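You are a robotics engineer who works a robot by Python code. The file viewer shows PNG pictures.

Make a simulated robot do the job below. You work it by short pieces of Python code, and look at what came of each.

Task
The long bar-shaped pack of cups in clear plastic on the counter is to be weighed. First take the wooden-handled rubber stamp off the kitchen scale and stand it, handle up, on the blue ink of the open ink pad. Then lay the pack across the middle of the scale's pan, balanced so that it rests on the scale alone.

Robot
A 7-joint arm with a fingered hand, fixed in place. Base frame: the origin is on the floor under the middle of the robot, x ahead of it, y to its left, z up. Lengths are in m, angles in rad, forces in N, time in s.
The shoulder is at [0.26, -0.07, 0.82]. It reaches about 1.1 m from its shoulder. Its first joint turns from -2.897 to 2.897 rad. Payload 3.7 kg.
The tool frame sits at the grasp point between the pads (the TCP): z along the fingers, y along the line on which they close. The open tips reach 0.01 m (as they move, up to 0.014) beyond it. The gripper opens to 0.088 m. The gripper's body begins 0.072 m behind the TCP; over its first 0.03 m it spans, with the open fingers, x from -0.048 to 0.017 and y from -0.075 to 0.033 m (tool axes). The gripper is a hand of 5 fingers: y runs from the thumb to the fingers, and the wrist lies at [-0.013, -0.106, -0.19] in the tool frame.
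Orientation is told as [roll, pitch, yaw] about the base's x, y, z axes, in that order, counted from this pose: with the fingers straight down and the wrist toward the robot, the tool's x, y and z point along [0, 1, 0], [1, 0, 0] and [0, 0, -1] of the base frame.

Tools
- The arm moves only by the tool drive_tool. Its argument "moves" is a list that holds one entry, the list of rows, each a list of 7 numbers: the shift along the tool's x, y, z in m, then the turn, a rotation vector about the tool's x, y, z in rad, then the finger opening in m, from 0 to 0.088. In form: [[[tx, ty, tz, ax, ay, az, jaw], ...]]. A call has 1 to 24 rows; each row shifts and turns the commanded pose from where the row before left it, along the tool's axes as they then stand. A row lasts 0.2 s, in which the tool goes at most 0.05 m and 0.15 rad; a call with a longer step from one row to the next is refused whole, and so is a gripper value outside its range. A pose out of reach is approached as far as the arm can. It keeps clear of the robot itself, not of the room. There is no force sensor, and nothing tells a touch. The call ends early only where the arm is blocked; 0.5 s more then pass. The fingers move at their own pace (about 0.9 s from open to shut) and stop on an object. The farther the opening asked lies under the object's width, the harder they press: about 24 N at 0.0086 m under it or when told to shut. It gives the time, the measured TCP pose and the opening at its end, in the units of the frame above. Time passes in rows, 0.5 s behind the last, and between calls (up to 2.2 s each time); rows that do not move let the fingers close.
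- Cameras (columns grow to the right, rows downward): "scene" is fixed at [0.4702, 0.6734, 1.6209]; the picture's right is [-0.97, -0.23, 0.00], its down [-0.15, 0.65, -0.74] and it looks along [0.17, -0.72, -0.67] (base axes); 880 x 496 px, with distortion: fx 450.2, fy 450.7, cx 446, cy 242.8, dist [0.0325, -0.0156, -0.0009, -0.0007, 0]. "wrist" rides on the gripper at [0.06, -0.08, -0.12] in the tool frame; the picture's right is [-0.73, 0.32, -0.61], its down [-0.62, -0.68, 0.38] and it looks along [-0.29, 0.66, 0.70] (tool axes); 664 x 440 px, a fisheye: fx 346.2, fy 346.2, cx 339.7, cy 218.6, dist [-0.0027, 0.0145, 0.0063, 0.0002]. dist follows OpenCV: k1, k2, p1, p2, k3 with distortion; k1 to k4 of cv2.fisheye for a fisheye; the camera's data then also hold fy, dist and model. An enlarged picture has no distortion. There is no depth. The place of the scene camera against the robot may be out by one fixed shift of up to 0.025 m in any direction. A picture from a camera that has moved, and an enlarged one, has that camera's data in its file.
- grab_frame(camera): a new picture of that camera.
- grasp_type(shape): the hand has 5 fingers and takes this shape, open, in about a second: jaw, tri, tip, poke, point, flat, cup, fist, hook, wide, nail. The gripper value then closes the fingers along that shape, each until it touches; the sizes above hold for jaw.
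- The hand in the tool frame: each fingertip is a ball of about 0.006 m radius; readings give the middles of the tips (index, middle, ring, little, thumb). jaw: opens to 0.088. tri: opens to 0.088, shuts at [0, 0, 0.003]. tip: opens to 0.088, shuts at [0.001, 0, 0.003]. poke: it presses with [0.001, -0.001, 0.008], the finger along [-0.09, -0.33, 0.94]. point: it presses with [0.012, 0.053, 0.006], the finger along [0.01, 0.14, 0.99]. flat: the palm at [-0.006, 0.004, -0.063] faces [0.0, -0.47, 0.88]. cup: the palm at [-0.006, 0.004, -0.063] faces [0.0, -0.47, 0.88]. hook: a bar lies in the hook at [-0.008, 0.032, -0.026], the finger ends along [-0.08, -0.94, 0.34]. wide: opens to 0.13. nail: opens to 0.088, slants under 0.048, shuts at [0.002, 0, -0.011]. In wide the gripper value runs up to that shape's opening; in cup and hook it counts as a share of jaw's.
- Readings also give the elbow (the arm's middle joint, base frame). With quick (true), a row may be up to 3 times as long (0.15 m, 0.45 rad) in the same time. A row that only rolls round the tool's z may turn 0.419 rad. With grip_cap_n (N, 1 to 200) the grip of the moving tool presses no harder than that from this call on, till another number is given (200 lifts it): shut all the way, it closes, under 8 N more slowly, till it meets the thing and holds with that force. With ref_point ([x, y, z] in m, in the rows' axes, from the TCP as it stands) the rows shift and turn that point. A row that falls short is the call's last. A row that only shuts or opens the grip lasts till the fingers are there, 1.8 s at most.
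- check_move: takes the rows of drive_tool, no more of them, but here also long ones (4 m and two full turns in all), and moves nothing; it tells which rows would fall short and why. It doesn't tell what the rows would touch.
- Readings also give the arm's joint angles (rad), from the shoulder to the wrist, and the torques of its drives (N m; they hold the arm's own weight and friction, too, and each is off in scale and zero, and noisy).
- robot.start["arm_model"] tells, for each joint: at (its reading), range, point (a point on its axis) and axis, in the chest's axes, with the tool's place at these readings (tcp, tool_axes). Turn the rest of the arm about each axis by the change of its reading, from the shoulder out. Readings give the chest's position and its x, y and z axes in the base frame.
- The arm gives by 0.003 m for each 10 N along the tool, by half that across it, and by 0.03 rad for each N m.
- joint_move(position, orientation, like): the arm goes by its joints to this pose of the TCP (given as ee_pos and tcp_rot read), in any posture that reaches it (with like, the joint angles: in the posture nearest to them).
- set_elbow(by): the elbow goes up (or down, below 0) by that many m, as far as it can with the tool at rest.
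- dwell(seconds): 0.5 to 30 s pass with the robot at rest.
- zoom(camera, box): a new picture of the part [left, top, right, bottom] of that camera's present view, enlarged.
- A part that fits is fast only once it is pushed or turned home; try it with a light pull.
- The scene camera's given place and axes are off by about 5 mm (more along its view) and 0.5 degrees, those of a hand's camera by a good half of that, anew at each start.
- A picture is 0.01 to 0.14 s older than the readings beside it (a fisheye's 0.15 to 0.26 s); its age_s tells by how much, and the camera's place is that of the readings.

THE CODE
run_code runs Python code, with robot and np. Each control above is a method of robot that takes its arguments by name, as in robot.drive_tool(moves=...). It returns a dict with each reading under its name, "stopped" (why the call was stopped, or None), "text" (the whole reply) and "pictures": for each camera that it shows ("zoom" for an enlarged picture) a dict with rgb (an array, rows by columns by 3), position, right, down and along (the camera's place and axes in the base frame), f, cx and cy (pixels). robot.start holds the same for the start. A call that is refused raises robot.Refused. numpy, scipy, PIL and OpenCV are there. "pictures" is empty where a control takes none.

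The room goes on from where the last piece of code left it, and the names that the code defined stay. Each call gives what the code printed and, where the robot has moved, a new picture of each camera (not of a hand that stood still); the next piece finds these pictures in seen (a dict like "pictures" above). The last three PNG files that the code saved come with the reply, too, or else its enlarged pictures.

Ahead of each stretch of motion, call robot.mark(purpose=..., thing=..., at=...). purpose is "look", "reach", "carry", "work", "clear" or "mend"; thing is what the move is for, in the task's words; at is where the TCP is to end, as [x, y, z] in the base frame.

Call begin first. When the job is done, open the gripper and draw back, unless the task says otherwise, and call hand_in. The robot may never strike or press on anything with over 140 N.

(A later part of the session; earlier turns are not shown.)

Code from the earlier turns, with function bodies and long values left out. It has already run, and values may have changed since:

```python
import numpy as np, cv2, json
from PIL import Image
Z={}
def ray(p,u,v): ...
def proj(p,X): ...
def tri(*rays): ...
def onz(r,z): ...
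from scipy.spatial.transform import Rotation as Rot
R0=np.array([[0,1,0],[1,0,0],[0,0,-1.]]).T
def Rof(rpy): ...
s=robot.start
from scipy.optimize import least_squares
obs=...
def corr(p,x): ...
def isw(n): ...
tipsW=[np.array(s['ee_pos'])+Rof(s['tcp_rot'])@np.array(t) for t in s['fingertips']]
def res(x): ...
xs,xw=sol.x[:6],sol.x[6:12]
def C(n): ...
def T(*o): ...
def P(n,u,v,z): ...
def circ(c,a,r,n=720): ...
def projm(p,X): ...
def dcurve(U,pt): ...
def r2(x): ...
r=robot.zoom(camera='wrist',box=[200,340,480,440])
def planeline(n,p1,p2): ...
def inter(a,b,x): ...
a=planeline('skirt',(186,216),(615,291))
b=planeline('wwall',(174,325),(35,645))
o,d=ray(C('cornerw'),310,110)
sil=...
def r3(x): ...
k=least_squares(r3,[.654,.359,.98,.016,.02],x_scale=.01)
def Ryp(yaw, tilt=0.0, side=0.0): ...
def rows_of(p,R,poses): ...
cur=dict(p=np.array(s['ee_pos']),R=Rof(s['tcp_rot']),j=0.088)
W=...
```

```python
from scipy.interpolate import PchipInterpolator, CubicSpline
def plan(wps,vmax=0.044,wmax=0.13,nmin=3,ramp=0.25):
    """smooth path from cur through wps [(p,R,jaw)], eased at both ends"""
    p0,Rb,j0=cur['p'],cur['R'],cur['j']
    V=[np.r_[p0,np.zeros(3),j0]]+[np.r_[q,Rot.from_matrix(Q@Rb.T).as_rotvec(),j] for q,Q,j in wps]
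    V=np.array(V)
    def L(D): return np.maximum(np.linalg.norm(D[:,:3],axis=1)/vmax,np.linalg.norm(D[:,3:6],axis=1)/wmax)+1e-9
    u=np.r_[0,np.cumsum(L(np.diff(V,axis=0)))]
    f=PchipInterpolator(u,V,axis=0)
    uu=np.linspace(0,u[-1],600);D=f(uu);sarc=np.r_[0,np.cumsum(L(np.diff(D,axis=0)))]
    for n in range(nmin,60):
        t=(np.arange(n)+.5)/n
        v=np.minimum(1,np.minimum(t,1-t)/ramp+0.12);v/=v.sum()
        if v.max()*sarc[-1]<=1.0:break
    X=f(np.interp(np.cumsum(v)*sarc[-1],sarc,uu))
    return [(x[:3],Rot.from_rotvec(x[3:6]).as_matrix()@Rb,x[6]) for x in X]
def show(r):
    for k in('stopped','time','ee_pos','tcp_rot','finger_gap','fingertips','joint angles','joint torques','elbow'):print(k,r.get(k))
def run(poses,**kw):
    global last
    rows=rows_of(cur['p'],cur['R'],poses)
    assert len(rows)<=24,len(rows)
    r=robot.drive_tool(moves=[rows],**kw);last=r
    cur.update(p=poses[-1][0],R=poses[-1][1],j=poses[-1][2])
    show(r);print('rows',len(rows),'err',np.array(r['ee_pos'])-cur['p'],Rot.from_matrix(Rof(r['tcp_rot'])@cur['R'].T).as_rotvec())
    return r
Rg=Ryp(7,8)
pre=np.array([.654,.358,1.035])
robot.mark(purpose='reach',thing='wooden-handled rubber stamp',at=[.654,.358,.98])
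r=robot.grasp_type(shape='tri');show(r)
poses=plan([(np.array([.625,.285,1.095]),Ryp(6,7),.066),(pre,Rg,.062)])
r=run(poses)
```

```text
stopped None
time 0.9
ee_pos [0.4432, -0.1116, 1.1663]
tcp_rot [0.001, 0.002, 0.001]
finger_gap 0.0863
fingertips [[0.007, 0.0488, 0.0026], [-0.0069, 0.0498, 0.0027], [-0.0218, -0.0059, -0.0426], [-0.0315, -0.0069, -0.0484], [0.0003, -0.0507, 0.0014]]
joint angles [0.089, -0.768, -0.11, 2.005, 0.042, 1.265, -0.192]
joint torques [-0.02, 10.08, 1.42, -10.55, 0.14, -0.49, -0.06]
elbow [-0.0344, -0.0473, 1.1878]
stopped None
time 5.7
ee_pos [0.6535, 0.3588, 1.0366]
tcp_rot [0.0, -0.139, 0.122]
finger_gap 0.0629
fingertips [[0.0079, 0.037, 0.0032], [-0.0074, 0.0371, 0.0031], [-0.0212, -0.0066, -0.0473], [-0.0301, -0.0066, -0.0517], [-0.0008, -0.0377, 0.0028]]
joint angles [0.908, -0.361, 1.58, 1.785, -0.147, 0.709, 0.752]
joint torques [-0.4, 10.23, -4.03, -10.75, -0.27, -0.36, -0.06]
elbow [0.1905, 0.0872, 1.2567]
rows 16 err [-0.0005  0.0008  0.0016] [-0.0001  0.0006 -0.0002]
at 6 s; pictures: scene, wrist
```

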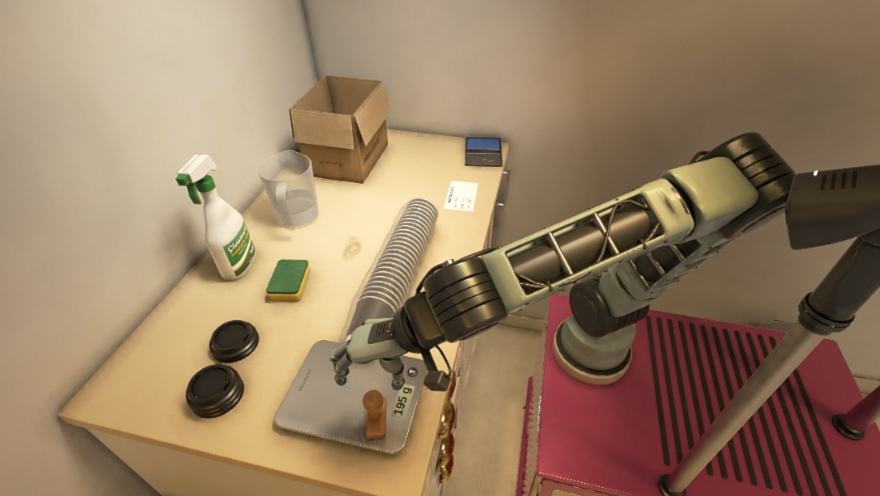

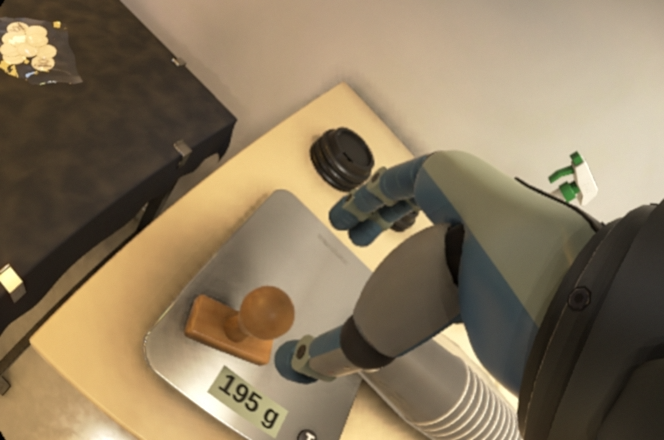

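```python
def zoom(n,cam,b):
    r=robot.zoom(camera=cam,box=b); Z[n]=r['pictures']['zoom']; print(n,{k:v for k,v in Z[n].items() if k in('f','cx','cy')})
Z['w1']=seen['wrist']
zoom('w1stamp','wrist',[170,270,330,440])
zoom('s1hand','scene',[315,330,435,450])
zoom('w1table','wrist',[0,0,280,360])
print(proj(Z['w1stamp'],[.6541,.3583,.9793]))
for t in last['fingertips']:
    X=np.array(last['ee_pos'])+Rof(last['tcp_rot'])@np.array(t);print(X,proj(C('s1hand'),X))
```

```text
w1stamp {'f': 992.1, 'cx': 657.2, 'cy': -148.7}
s1hand {'f': 1879.3, 'cx': 734.9, 'cy': -362.5}
w1table {'f': 237.2, 'cx': 508.6, 'cy': 508.6}
[438.8067 152.3929]
[0.6893 0.3712 1.0386] [302.1549 218.9758]
[0.6913 0.356  1.0387] [314.0599 179.0789]
[0.6431 0.3362 1.0825] [452.6843  83.9341]
[0.6436 0.3273 1.0869] [458.8687  54.0928]
[0.6169 0.3535 1.0286] [524.5295 231.8532]
at 6 s; pictures: 025_zoom.png, 026_zoom.png, 027_zoom.png
```

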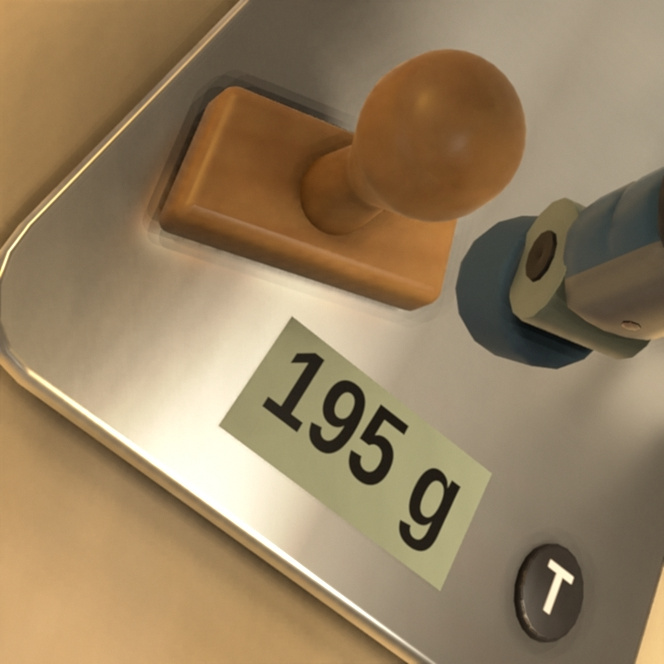

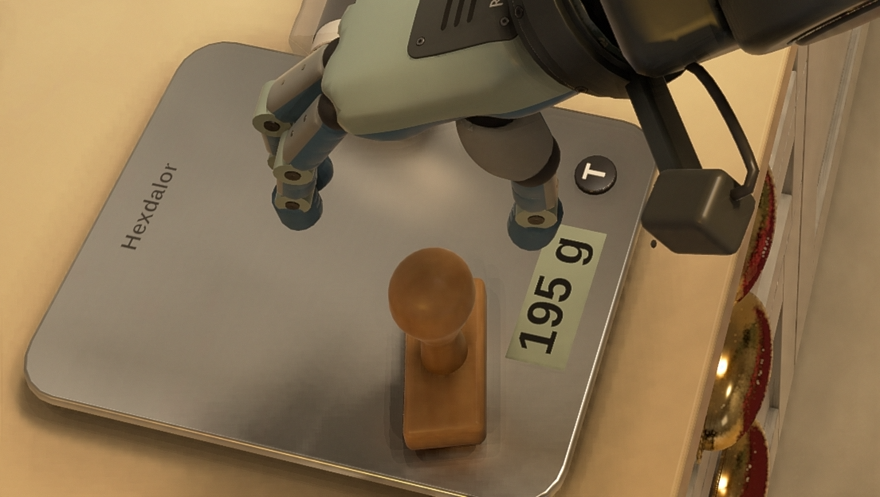

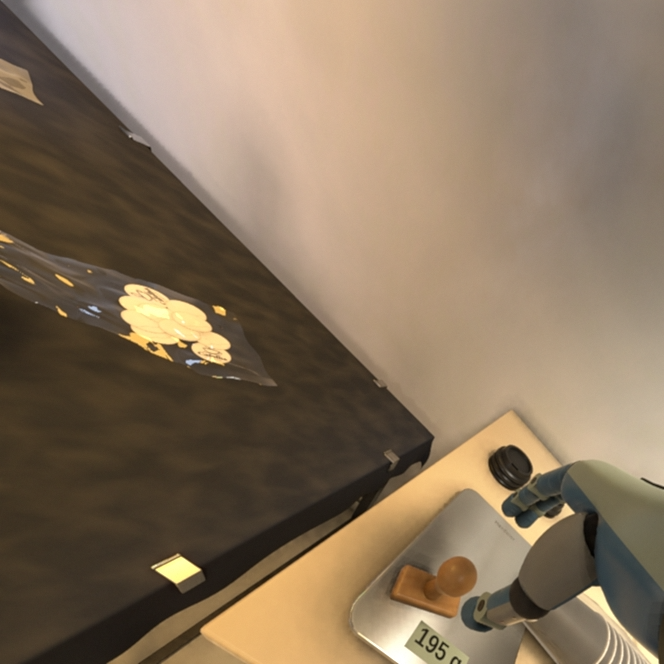

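```python
obs['dTR'].append(('w1stamp',492,474));obs['dBR'].append(('w1stamp',441,591));obs['dBL'].append(('w1stamp',219,426));obs['dTL'].append(('w1stamp',292,317))
obs['T'].append(('w1stamp',556,587))
obs['clip']=[('wscale',88,472),('w1table',177,555)]
obs['ccorner']=[('wscale',1,352),('w1table',201,630)]
names=list(obs)
tipobs=[('hand',tipsW[4],(614,413),6),('hand',tipsW[0],(228,380),6)]
tw=[np.array(last['ee_pos'])+Rof(last['tcp_rot'])@np.array(t) for t in last['fingertips']]
tipobs+=[('s1hand',tw[4],(533,227),5),('s1hand',tw[0],(299,210),5)]
Rw0=np.array([Z['wdisp'][k] for k in('right','down','along')]).T
def corrw(p,x):
    Rc=np.array([p[k] for k in('right','down','along')]).T
    M=Rc@Rw0.T
    return corr(p,np.r_[M@x[:3],M@x[3:6]])
def CX(n,xs,xw): return corrw(Z[n],xw) if isw(n) else corr(Z[n],xs)
def C(n): return CX(n,xs,xw)
def res(x):
    xs,xw=x[:6],x[6:12];P=x[12:].reshape(-1,3);r=[]
    for k,X in zip(names,P):
        for n,u,v in obs[k]:
            p=CX(n,xs,xw)
            sg=(0.002 if isw(n) else 0.0007)*(3 if k in('clip','ccorner') else 1)
            r+=list((proj(p,X)-[u,v])/p['f']/sg)
    for n,X,uv,sg in tipobs: r+=list((proj(corr(Z[n],xs),X)-uv)/sg)
    r+=list(xs[:3]/0.014)+list(xs[3:]/0.006)+list(xw[:3]/0.003)+list(xw[3:]/0.005)
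    d=dict(zip(names,P))
    r+=[(d['cardTL'][2]-d['cardBL'][2])/0.0005,(d['corner'][2]-d['cardBL'][2])/0.002,(d['ccorner'][2]-d['cardBL'][2])/0.002]
    r+=[(d[k][2]-d['dTR'][2])/0.0005 for k in('dBR','dBL','dTL')]
    r+=[(d[k][2]-d['padFarL'][2])/0.0005 for k in('padFarR','padNearL','padNearR')]
    return np.array(r)
def ba():
    global xs,xw,names,PT
    names=list(obs)
    x0=np.r_[xs,xw,np.concatenate([T(*obs[k])[0] for k in names])]
    sol=least_squares(res,x0);xs,xw=sol.x[:6],sol.x[6:12]
    print(xs,xw,sol.cost)
    sd=np.sqrt(np.diag(np.linalg.inv(sol.jac.T@sol.jac)))
    PT=dict(zip(names,sol.x[12:].reshape(-1,3)))
    for k,X,e in zip(names,sol.x[12:].reshape(-1,3),sd[12:].reshape(-1,3)):print(k,X,e)
ba()
sil+= [('w1stamp',p) for p in [(355,130),(380,78),(447,50),(500,70),(525,130),(503,190),(440,221),(385,205)]]
k=least_squares(r3,[.654,.359,.98,.016,.02],x_scale=.01);print(k.x,k.fun)
zs=PT['dTR'][2]
print(T(('stamp',444,385),('wdisp',40,47),('w1stamp',166,205)),T(('stamp',316,393),('wdisp',133,15),('w1stamp',232,87)),T(('stamp',443,148),('wdisp',392,258),('w1stamp',436,297)))
```

```text
[ 0.0004  0.001  -0.0127 -0.002  -0.001  -0.0046] [-0.0023  0.0013  0.0001 -0.0058  0.003  -0.0029] 7.225360263237512
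cardTL [ 0.6834 -0.2276  0.8984] [0.0018 0.0025 0.0026]
cardBL [ 0.6074 -0.2327  0.8984] [0.0017 0.0024 0.0026]
dTR [0.6364 0.2883 0.9176] [0.0012 0.0018 0.0025]
dBR [0.6127 0.2881 0.9176] [0.0012 0.0017 0.0025]
dBL [0.6127 0.3479 0.9176] [0.0012 0.0017 0.0026]
dTL [0.6364 0.348  0.9175] [0.0013 0.0017 0.0026]
T [0.6252 0.2632 0.9201] [0.0012 0.0018 0.0024]
padFarL [ 0.6945 -0.5775  0.9135] [0.0027 0.0048 0.0037]
padFarR [ 0.5878 -0.5984  0.9135] [0.0023 0.0051 0.0037]
padNearL [ 0.6819 -0.5107  0.9134] [0.0025 0.0044 0.0037]
padNearR [ 0.575  -0.5292  0.9135] [0.0021 0.0046 0.0037]
corner [ 0.5595 -0.6027  0.8979] [0.0022 0.0049 0.0034]
blot [ 0.6199 -0.4843  0.9005] [0.0023 0.0047 0.0039]
clip [0.6107 0.5792 0.7023] [0.002  0.0033 0.0054]
ccorner [0.5621 0.4558 0.8988] [0.0013 0.0019 0.003 ]
[0.6557 0.3587 0.9763 0.0155 0.0188] [ 0.7871  0.2949 -0.7258 -0.1105  0.1694 -0.2137 -0.9982  1.2283  0.0391
  0.5371  0.0451  0.0901  0.0253 -0.1643 -0.7135 -0.1626  0.5542  0.3258
 -0.1627 -0.3437  0.2432 -0.1339 -0.611 ]
(array([0.6326, 0.3837, 0.9327]), [0.0014601819955864716, 0.0008734665035043116, 0.0018365678298244983]) (array([0.6592, 0.3911, 0.9333]), [0.0006665164712222206, 0.0002580650665880519, 0.0004109612450992146]) (array([0.6525, 0.3255, 0.9311]), [0.000946365321995203, 0.0006056170495224735, 0.0006859830513209919])
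at 6 s; pictures: none, as the robot has not moved
```

```python
knob=np.array([.6555,.3587,.9765])
g=knob-Rg@np.array([0,0,.003])-np.array([-.0003,.0005,.001])
print(g)
robot.mark(purpose='reach',thing='wooden-handled rubber stamp',at=list(map(float,g)))
poses=plan([(g,Rg,.052)],vmax=.022)
poses+=[(g,Rg,.052),(g,Rg,0.0)]
r=run(poses,grip_cap_n=12)
zoom('s2hand','scene',[325,360,425,450])
zoom('w2hand','wrist',[220,170,420,370])
```

```text
[0.6554 0.3581 0.9785]
stopped None
time 8.2
ee_pos [0.6546, 0.3576, 0.9818]
tcp_rot [0.0, -0.139, 0.122]
finger_gap 0.0244
fingertips [[0.0082, 0.0178, 0.003], [-0.0076, 0.0161, 0.0032], [-0.0212, -0.0066, -0.0473], [-0.0312, -0.0066, -0.0528], [0.0002, -0.0193, 0.0018]]
joint angles [0.965, -0.358, 1.681, 1.892, -0.23, 0.593, 0.867]
joint torques [-0.54, 10.32, -4.28, -10.75, -0.34, -0.4, -0.03]
elbow [0.1981, 0.0918, 1.2554]
rows 5 err [-0.0008 -0.0005  0.0033] [-0.0001  0.0006 -0.0002]
s2hand {'f': 2509.2, 'cx': 833.5, 'cy': -650.3}
w2hand {'f': 1038.6, 'cx': 401.2, 'cy': 154.6}
at 8 s; pictures: scene, wrist, 029_zoom.png, 030_zoom.png
```

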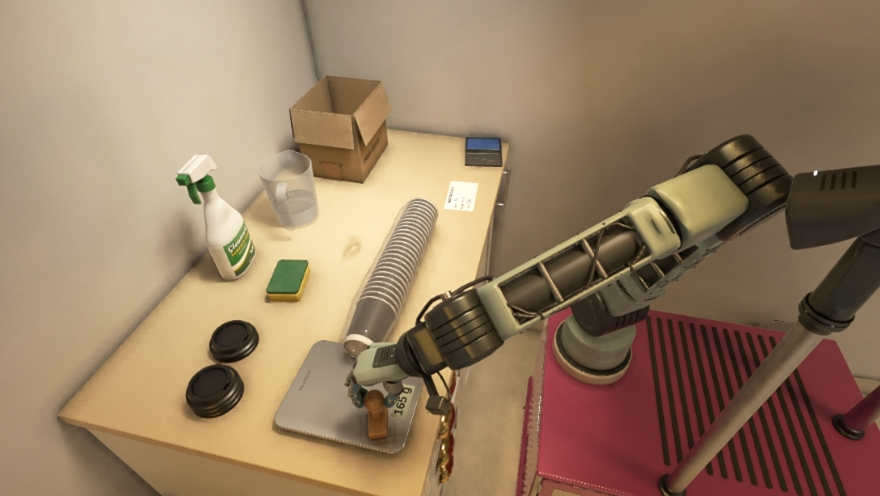

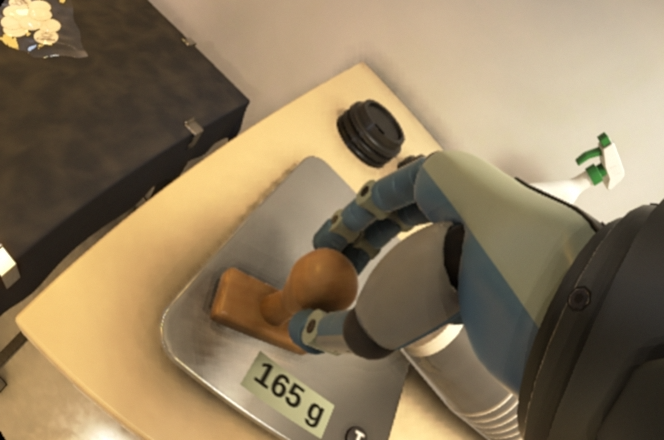

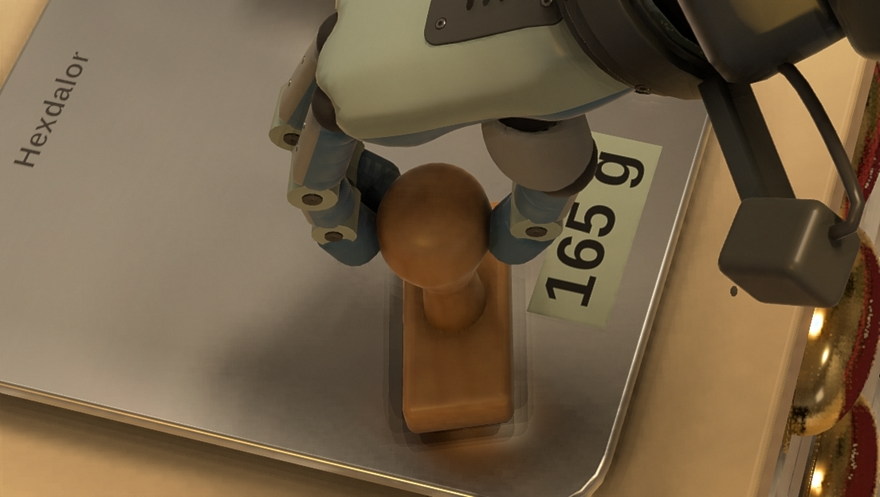

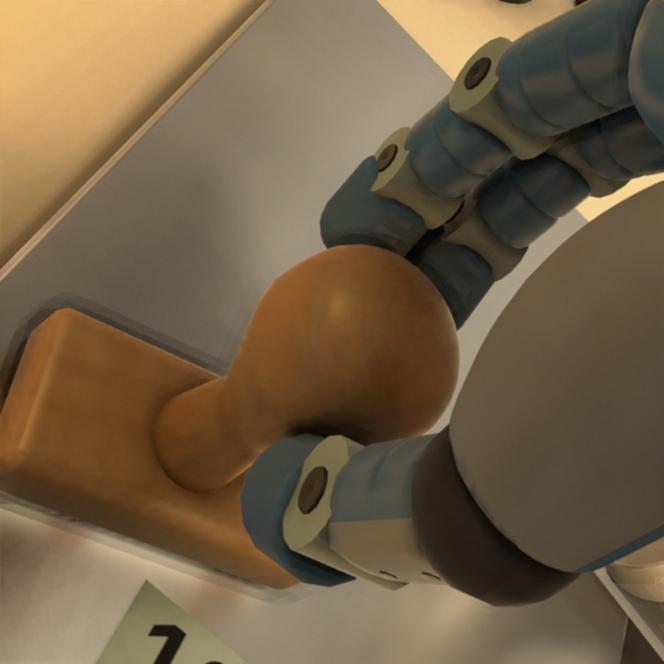

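```python
zoom('w2stamp','wrist',[200,235,365,365])
zoom('s2stamp','scene',[350,382,405,445])
zoom('s0ref','scene',[350,382,405,445]) if False else None
Tg=(np.array(last['ee_pos']),Rof(last['tcp_rot']))
```

```text
w2stamp {'f': 1243.7, 'cx': 567.2, 'cy': 5.1}
s2stamp {'f': 3584.1, 'cx': 982.2, 'cy': -1102.7}
at 8 s; pictures: 032_zoom.png, 033_zoom.png
```

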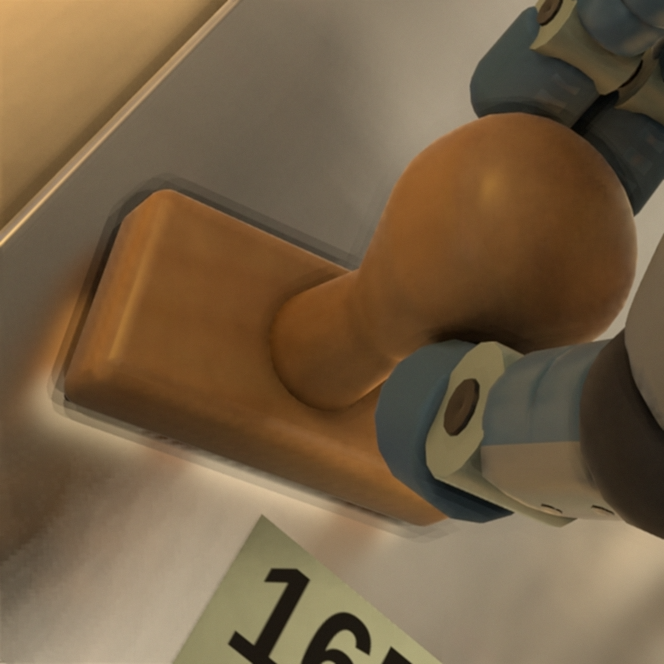

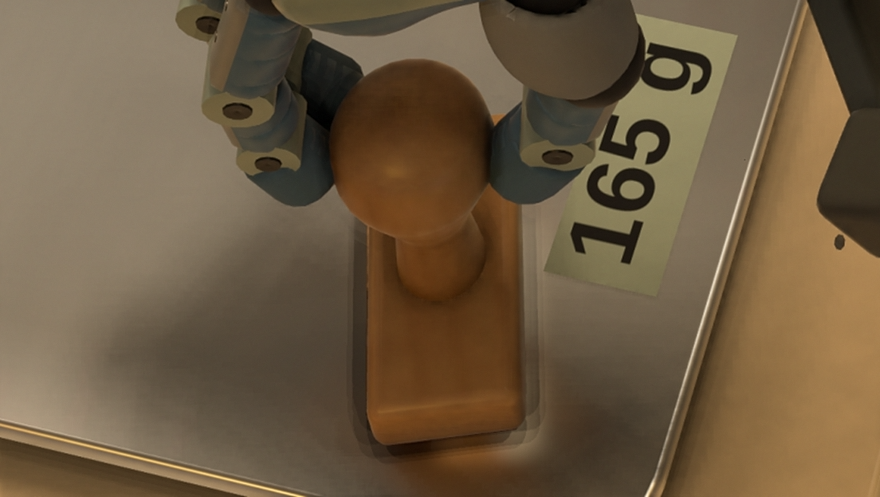

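```python
D0=dict(box={'stamp':[(317,250),(315,330),(315,395),(335,421),(380,418),(435,412),(447,390),(446,280),(445,165),(435,146)],
'wdisp':[(42,45),(85,29),(132,16),(170,38),(330,136),(400,175),(452,207),(461,250),(430,277),(390,293),(300,241),(200,182),(80,110),(52,88)],
'w1stamp':[(232,87),(280,99),(345,128),(210,108),(185,160),(161,218),(200,243),(300,275),(410,310),(440,297),(450,255)]},
knob={'stamp':[(291,172),(305,125),(360,97),(410,118),(430,172)],'w1stamp':[(380,78),(447,50),(500,70),(525,130),(503,190),(440,221)],'wscale':[(255,338),(262,329),(280,331),(305,346),(320,365)]},
neck={'stamp':[(343,268),(352,290),(378,300),(405,290),(417,262)],'w1stamp':[(302,190),(310,218),(338,234),(365,224),(312,165)],'wdisp':[(202,113),(230,141),(270,157),(305,159)]})
D1=dict(box={'s2stamp':[(368,240),(367,330),(367,405),(385,445),(450,437),(512,429),(524,400),(523,300),(521,215),(497,115)],
'w2stamp':[(165,189),(230,216),(300,246),(350,268),(125,217),(100,285),(66,385),(100,412),(200,447),(300,485),(410,523)]},
knob={'s2stamp':[(330,150),(350,90),(412,59),(470,85),(493,150)],'w2stamp':[(440,138),(520,113),(590,143),(630,210),(635,270),(600,335)]},
neck={'s2stamp':[(397,265),(410,290),(440,301),(472,288),(485,255)],'w2stamp':[(273,340),(285,385),(330,409),(285,303)]})
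def prep(D): return {k:[ray(C(n),*p) for n,ps in v.items() for p in ps] for k,v in D.items()}
def sres(Dr,c,Rs,sh):
    a,b,h,rho,kz,kr,kc,nr=sh;o=[]   # origin: middle of the base's top
    for oo,d in Dr['box']:
        o2=Rs.T@(oo-c);d2=Rs.T@d;t0=-o2@d2;X=o2+np.outer(t0+np.linspace(-.05,.05,801),d2)
        q=np.abs(X-[0,0,-h/2])-(np.array([a,b,h/2])-rho)
        o.append((np.linalg.norm(np.maximum(q,0),axis=1)+np.minimum(q.max(1),0)-rho).min())
    S=np.array([kr,kr,kc])
    for oo,d in Dr['knob']:
        o2=(Rs.T@(oo-c)-[0,0,kz])/S;d2=Rs.T@d/S;d2/=np.linalg.norm(d2);o.append((np.linalg.norm(np.cross(o2,d2))-1)*kr)
    for oo,d in Dr['neck']:
        o2=Rs.T@(oo-c);d2=Rs.T@d;X=o2-d2*o2[2]/d2[2];o.append(np.hypot(*X[:2])-nr)
    return np.array(o)*1000
Dr0,Dr1=prep(D0),prep(D1)
def Rz(a): return Rot.from_euler('z',a).as_matrix()
f0=least_squares(lambda x:sres(Dr0,x[:3],Rz(x[3]),x[4:]),[.655,.358,.933,np.radians(108.8),.031,.014,.012,.002,.045,.016,.018,.009],x_scale=[.01]*3+[.3]+[.01]*8)
print(f0.x,np.degrees(f0.x[3]),np.sqrt(np.mean(f0.fun**2)))
sh=f0.x[4:]
f1=least_squares(lambda x:sres(Dr1,x[:3],Rot.from_rotvec(x[3:]).as_matrix()@Rz(f0.x[3]),sh),np.r_[f0.x[:3],0,0,0],x_scale=[.01]*3+[.3]*3)
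print(f1.x[:3],f1.x[:3]-f0.x[:3],np.degrees(f1.x[3:]),np.sqrt(np.mean(f1.fun**2)))
```

```text
[0.6557 0.3588 0.9339 1.8957 0.0304 0.0147 0.0135 0.0019 0.0434 0.0157
 0.0167 0.0087] 108.61786371706562 0.2866793067707048
[0.6534 0.3574 0.9304] [-0.0022 -0.0015 -0.0035] [0.2006 2.113  1.1232] 0.7891786602333815
at 8 s; pictures: none, as the robot has not moved
```

```python
zoom('w2disp','wrist',[225,335,380,440])
for k in('dTL','dTR','dBL','dBR','T'): print(k,proj(C('w2disp'),PT[k]),proj(C('w2stamp'),PT[k]),proj(C('s2stamp'),PT[k]))
print(f1.fun)
for n in('wdisp','w1stamp','w2stamp','w2disp'):print(Z[n]['position'],Z[n]['along'])
print(Tg[0]+Tg[1]@np.array([.06,-.08,-.12]))
```

```text
w2disp {'f': 1235.5, 'cx': 496.0, 'cy': -363.6}
dTL [204.6165 132.0909] [273.8826 504.0807] [544.4634 271.7205]
dTR [484.5766 366.1081] [555.7007 739.6512] [631.3175  13.016 ]
dBL [114.7671 285.4117] [183.4369 658.4192] [656.9913 296.0689]
dBR [430.1671 533.7467] [500.9301 908.4024] [738.0333  34.5626]
T [583.6366 532.0806] [655.4182 906.7252] [713.3425 -83.1743]
[ 0.4833  0.5024  0.3581 -1.2194 -1.1442 -1.0962 -0.5383 -0.2572 -0.2408
  1.6612  0.6977 -0.2468  0.0498  0.1934  1.4138  1.4772  1.4229  0.4944
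  0.4113  0.7074  0.5498 -0.2938  0.6606  0.8196  0.1028 -0.4887  0.4891
  0.2358 -0.636  -1.0204 -0.1896  0.3959  0.5592 -0.8911 -1.2907 -0.7348
 -0.2103  0.8377  1.174   0.3674  0.8895]
[ 0.3633 -0.0527  1.2895] [ 0.656  -0.2909 -0.6966]
[0.5535 0.406  1.1442] [ 0.7757 -0.1973 -0.5995]
[0.5519 0.4053 1.0889] [ 0.7753 -0.1968 -0.6003]
[0.5519 0.4053 1.0889] [ 0.7753 -0.1968 -0.6003]
[0.5522 0.4055 1.0896]
at 8 s; pictures: 034_zoom.png
```

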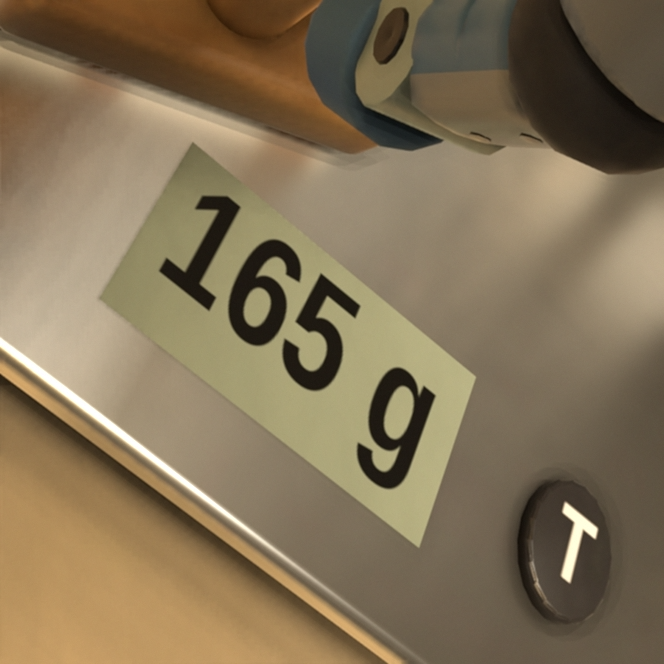

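```python
o2=dict(dTL=(192,142),dTR=(476,377),dBL=(99,297),dBR=(419,547),T=(576,545))
base=C('w2disp')
fp=least_squares(lambda x:np.r_[np.concatenate([proj(corr(base,x),PT[k])-uv for k,uv in o2.items()])/1.5,x[:3]/.0015,x[3:]/.004],np.zeros(6),x_scale=.01)
print(fp.x,fp.fun)
EX={'w2':fp.x}
def C(n):
    p=CX(n,xs,xw)
    return corr(p,EX[n[:2]]) if n[:2] in EX else p
Dr1=prep(D1)
f1=least_squares(lambda x:sres(Dr1,x[:3],Rot.from_rotvec(x[3:]).as_matrix()@Rz(f0.x[3]),sh),np.r_[f0.x[:3],0,0,0],x_scale=[.01]*3+[.3]*3)
print(f1.x[:3],f1.x[:3]-f0.x[:3],np.degrees(f1.x[3:]),np.sqrt(np.mean(f1.fun**2)))
r=robot.grab_frame(camera='wrist');print({k:v for k,v in r.items() if k not in('pictures','text')})
```

```text
[ 0.0019 -0.001   0.0001  0.0006 -0.0017  0.0003] [-0.0276 -0.4401 -0.4116 -0.0132  0.5379  0.1974  0.3965  0.3026 -0.4832
 -0.1179  1.2398 -0.6805  0.0469  0.1584 -0.4319  0.0638]
[0.6535 0.3576 0.9328] [-0.0022 -0.0012 -0.0011] [-0.2347  1.2221  0.917 ] 0.3112008541786602
{'stopped': None, 'taken': ''}
at 8 s; pictures: none, as the robot has not moved
```

```python
gcmd=cur['p'].copy()
Rp=Ryp(-92.5,8)
robot.mark(purpose='carry',thing='wooden-handled rubber stamp',at=[.635,-.55,.972])
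wps=[(gcmd+[-.002,-.004,.035],Rg,0.),(np.array([.635,.27,1.066]),Ryp(1,8),0.),(np.array([.62,-.1,1.07]),Ryp(-45,8),0.),(np.array([.632,-.44,1.045]),Ryp(-88,8),0.),(np.array([.635,-.52,1.008]),Rp,0.)]
poses=plan(wps,vmax=.049,wmax=.14,ramp=.16);print(len(poses))
print(robot.check_move(moves=[rows_of(cur['p'],cur['R'],poses)])['text'] if len(poses)<=24 else '')
print(np.array([p[0] for p in poses]))
```

```text
22
every row is in reach
fingertips at the last pose, as now bent (base frame): [[0.641, -0.538, 1.008], [0.626, -0.536, 1.008], [0.613, -0.506, 1.056], [0.603, -0.504, 1.06], [0.634, -0.5, 1.004]]
[[ 0.655   0.3576  0.9912]
 [ 0.6529  0.3529  1.0173]
 [ 0.6452  0.3256  1.0456]
 [ 0.6364  0.2817  1.0645]
 [ 0.6321  0.2332  1.067 ]
 [ 0.6288  0.1845  1.0679]
 [ 0.6261  0.1358  1.0687]
 [ 0.6239  0.087   1.0692]
 [ 0.6222  0.0382  1.0696]
 [ 0.6209 -0.0106  1.0698]
 [ 0.6202 -0.0595  1.07  ]
 [ 0.62   -0.1083  1.07  ]
 [ 0.6206 -0.1571  1.0693]
 [ 0.6219 -0.2059  1.0676]
 [ 0.6238 -0.2547  1.0649]
 [ 0.6259 -0.3033  1.0612]
 [ 0.6282 -0.3519  1.0565]
 [ 0.6304 -0.4003  1.0507]
 [ 0.6323 -0.4485  1.0433]
 [ 0.6337 -0.4857  1.0276]
 [ 0.6346 -0.5089  1.0143]
 [ 0.635  -0.52    1.008 ]]
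at 8 s; pictures: scene, wrist
```

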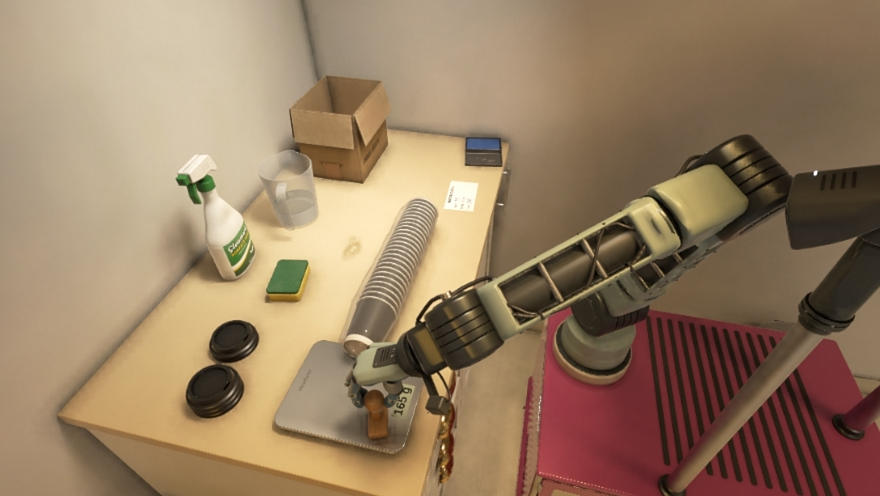

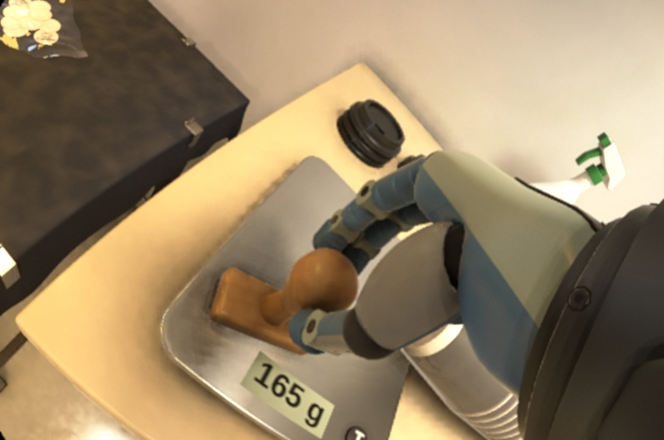

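```python
r=run(poses)
zoom('w3pad','wrist',[170,130,400,380])
zoom('s3pad','scene',[440,95,530,175])
```

```text
stopped None
time 13.7
ee_pos [0.6331, -0.5204, 1.0109]
tcp_rot [-0.001, -0.133, -1.617]
finger_gap 0.0001
fingertips [[0.0076, 0.002, 0.0025], [-0.0061, -0.0002, 0.0016], [-0.0221, -0.0036, -0.0553], [-0.0306, -0.0036, -0.0592], [0.0012, -0.0007, 0.0004]]
joint angles [1.114, 0.093, 0.429, 1.817, -0.855, 0.902, 1.358]
joint torques [-0.49, -15.48, 0.77, -11.08, -0.48, -0.17, 0.0]
elbow [0.3079, -0.1366, 1.2805]
rows 22 err [-0.0019 -0.0004  0.0029] [ 0.0067  0.0007 -0.0027]
w3pad {'f': 793.5, 'cx': 486.6, 'cy': 226.4}
s3pad {'f': 2817.1, 'cx': 196.2, 'cy': 920.0}
at 14 s; pictures: scene, wrist, 039_zoom.png, 040_zoom.png
```

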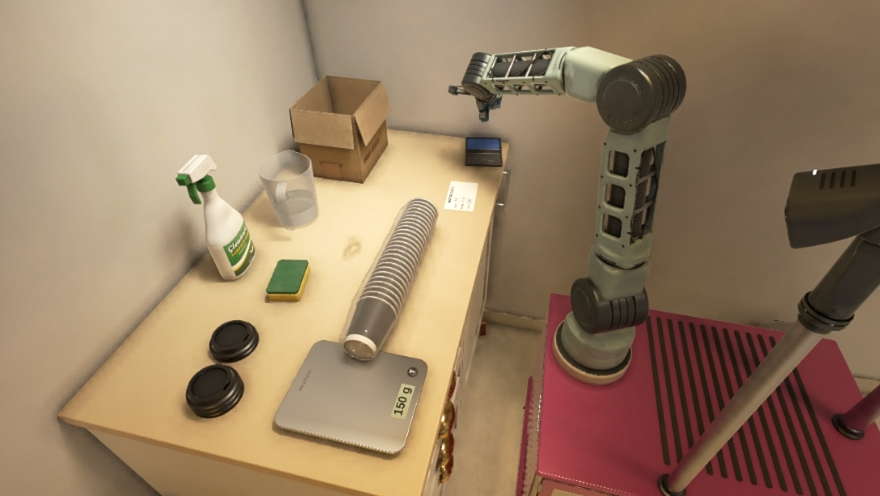

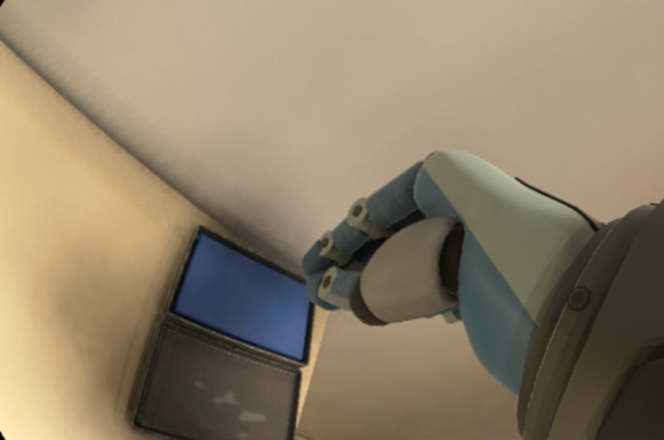

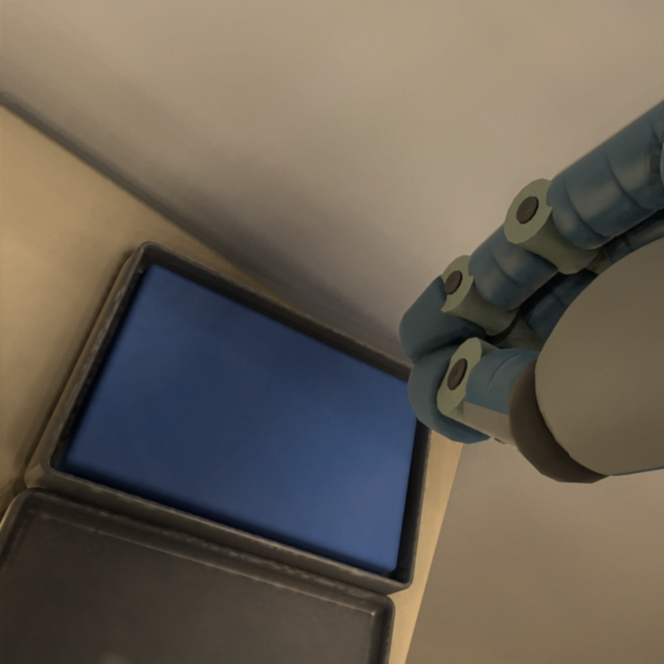

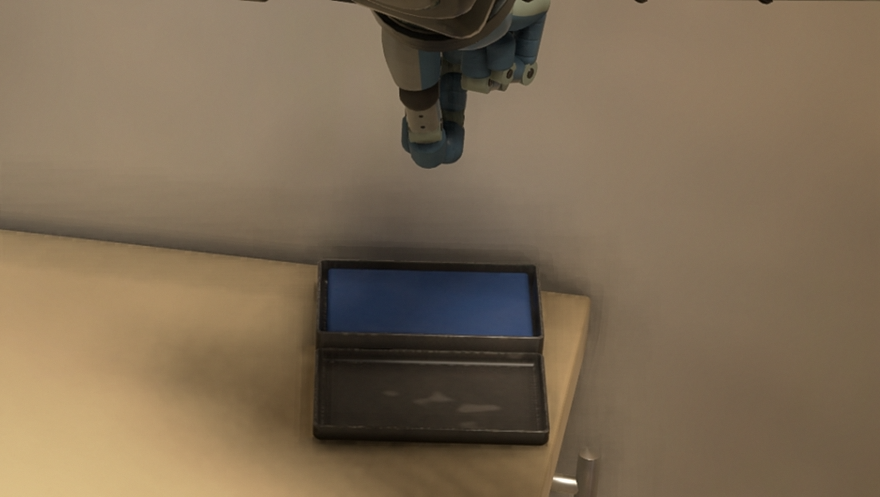

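```python
Z['s3']=seen['scene'];Z['w3']=seen['wrist']
zoom('s3floor','scene',[450,300,530,360])
zoom('s3wide','scene',[420,250,580,496])
zoom('w3low','wrist',[250,300,520,440])
```

```text
s3floor {'f': 3743.5, 'cx': 74.3, 'cy': -474.7}
s3wide {'f': 917.9, 'cx': 330.0, 'cy': -14.8}
w3low {'f': 674.7, 'cx': 208.1, 'cy': -29.3}
at 14 s; pictures: 042_zoom.png, 043_zoom.png, 044_zoom.png
```

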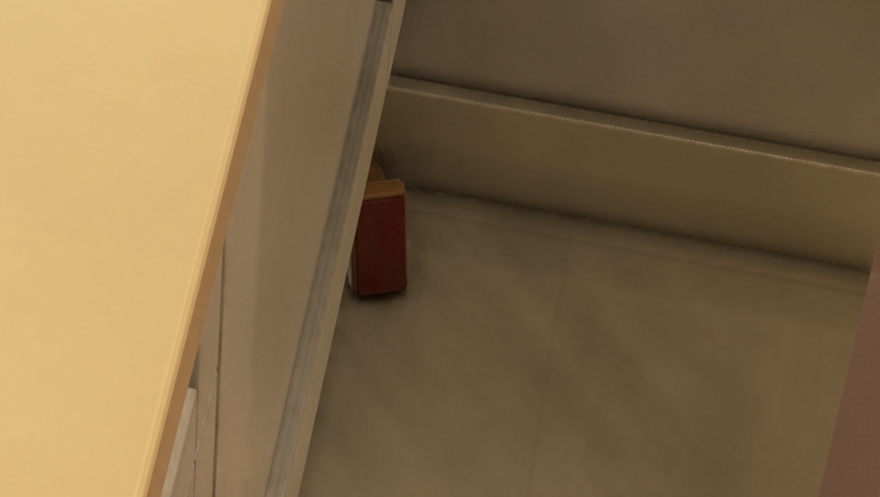

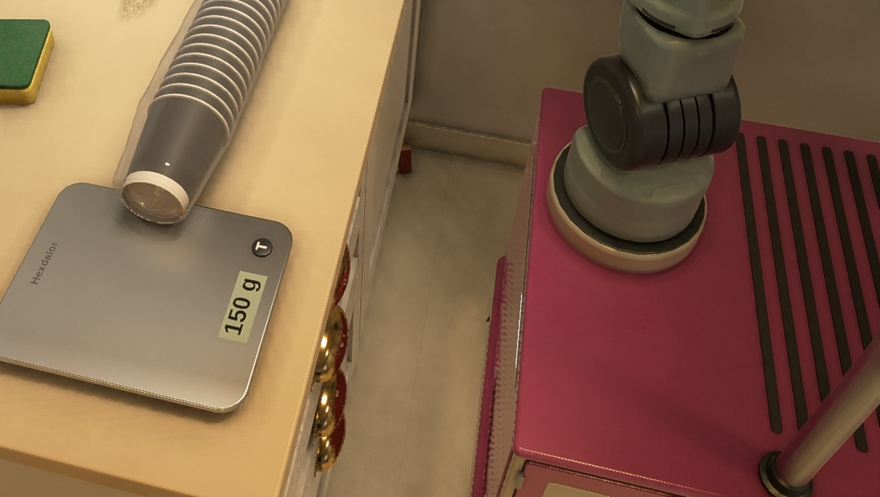

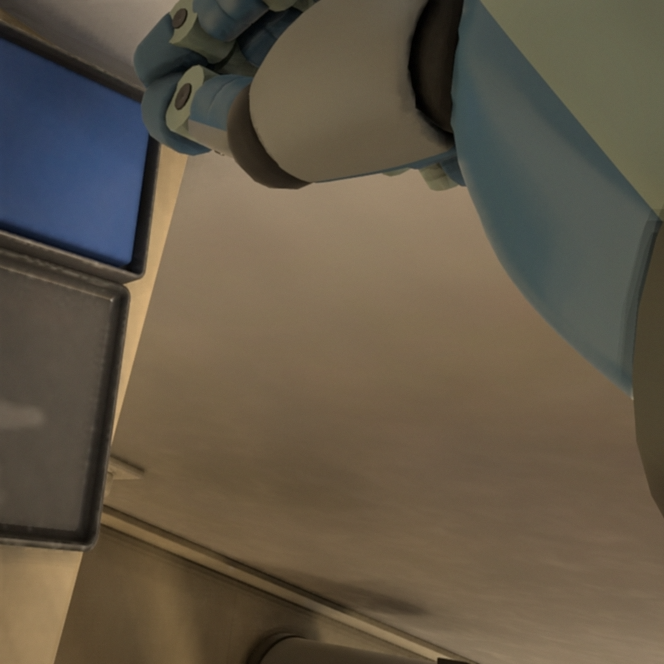

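```python
def bright(n,g=0.6,k=1.3,fn=None):
    im=Z[n]['rgb'].astype(float)/255;im=np.clip(k*im**g,0,1);Image.fromarray((im*255).astype(np.uint8)).save(fn or n+'_b.png')
zoom('s3st','scene',[468,312,498,342]);bright('s3st')
zoom('s3gap','scene',[470,150,700,400]);bright('s3gap',.7,1.15)
zoom('s3cab','scene',[465,150,545,345]);bright('s3cab',.7,1.15)
print(P('s3floor',358,296,0),P('s3floor',405,291,0))
```

```text
s3st {'f': 7122.3, 'cx': -145.5, 'cy': -1081.0}
s3gap {'f': 898.9, 'cx': 164.3, 'cy': 184.7}
s3cab {'f': 1151.1, 'cx': 289.2, 'cy': 236.6}
[ 0.5924 -0.5212  0.    ] [ 0.5689 -0.5298  0.    ]
at 14 s; pictures: s3st_b.png, s3gap_b.png, s3cab_b.png
```

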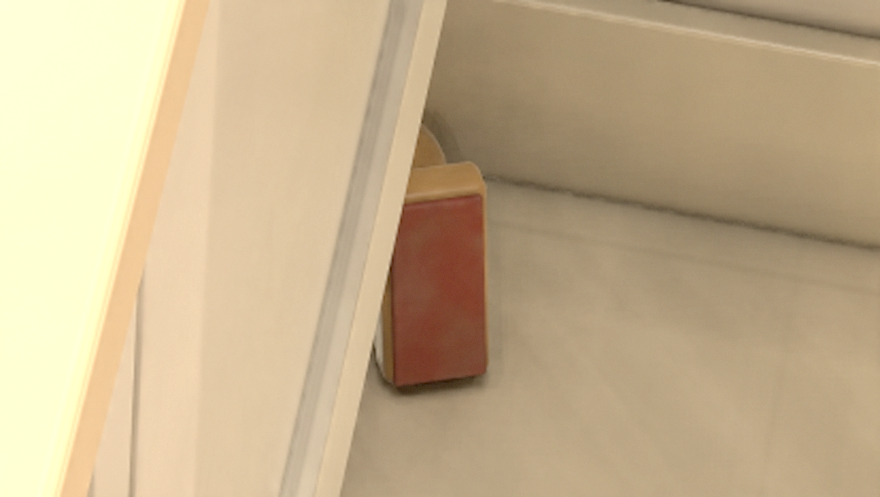

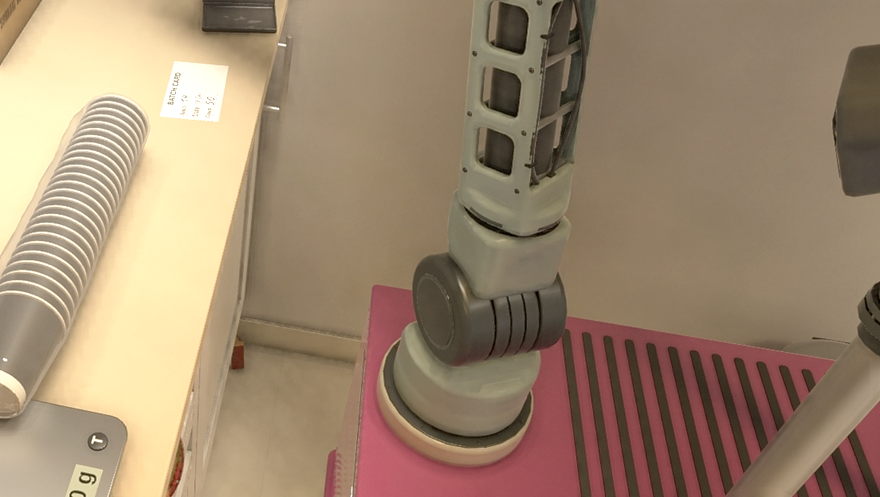

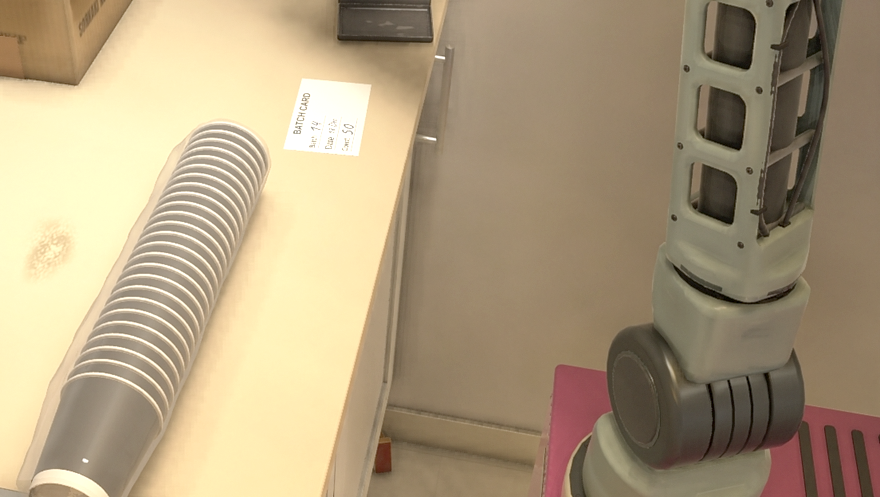

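```python
Z['w0']=robot.start['pictures']['wrist'];Z['s0']=robot.start['pictures']['scene']
im=cv2.resize(Z['w0']['rgb'][100:440,0:400],None,fx=2.5,fy=2.5,interpolation=cv2.INTER_CUBIC)
Image.fromarray(im).save('w0big.png')
print('handle far',T(('pad',610,342),('wpad',208,518)),'near',T(('card',806,376),('wwall',375,349)))
zoom('w3bot','wrist',[290,380,420,440]);bright('w3bot')
zoom('s3ped','scene',[500,270,880,496])
Image.fromarray(Z['s3ped']['rgb']).save('s3ped.png')
```

```text
handle far (array([ 0.5494, -0.5656,  0.829 ]), [8.417803272577278e-05, 8.41780327256815e-05]) near (array([ 0.5484, -0.5696,  0.6556]), [0.0021842123798015358, 0.0021842123798014416])
w3bot {'f': 1499.7, 'cx': 251.8, 'cy': -614.2}
s3ped {'f': 999.5, 'cx': -95.2, 'cy': -60.2}
at 14 s; pictures: w0big.png, w3bot_b.png, s3ped.png
```

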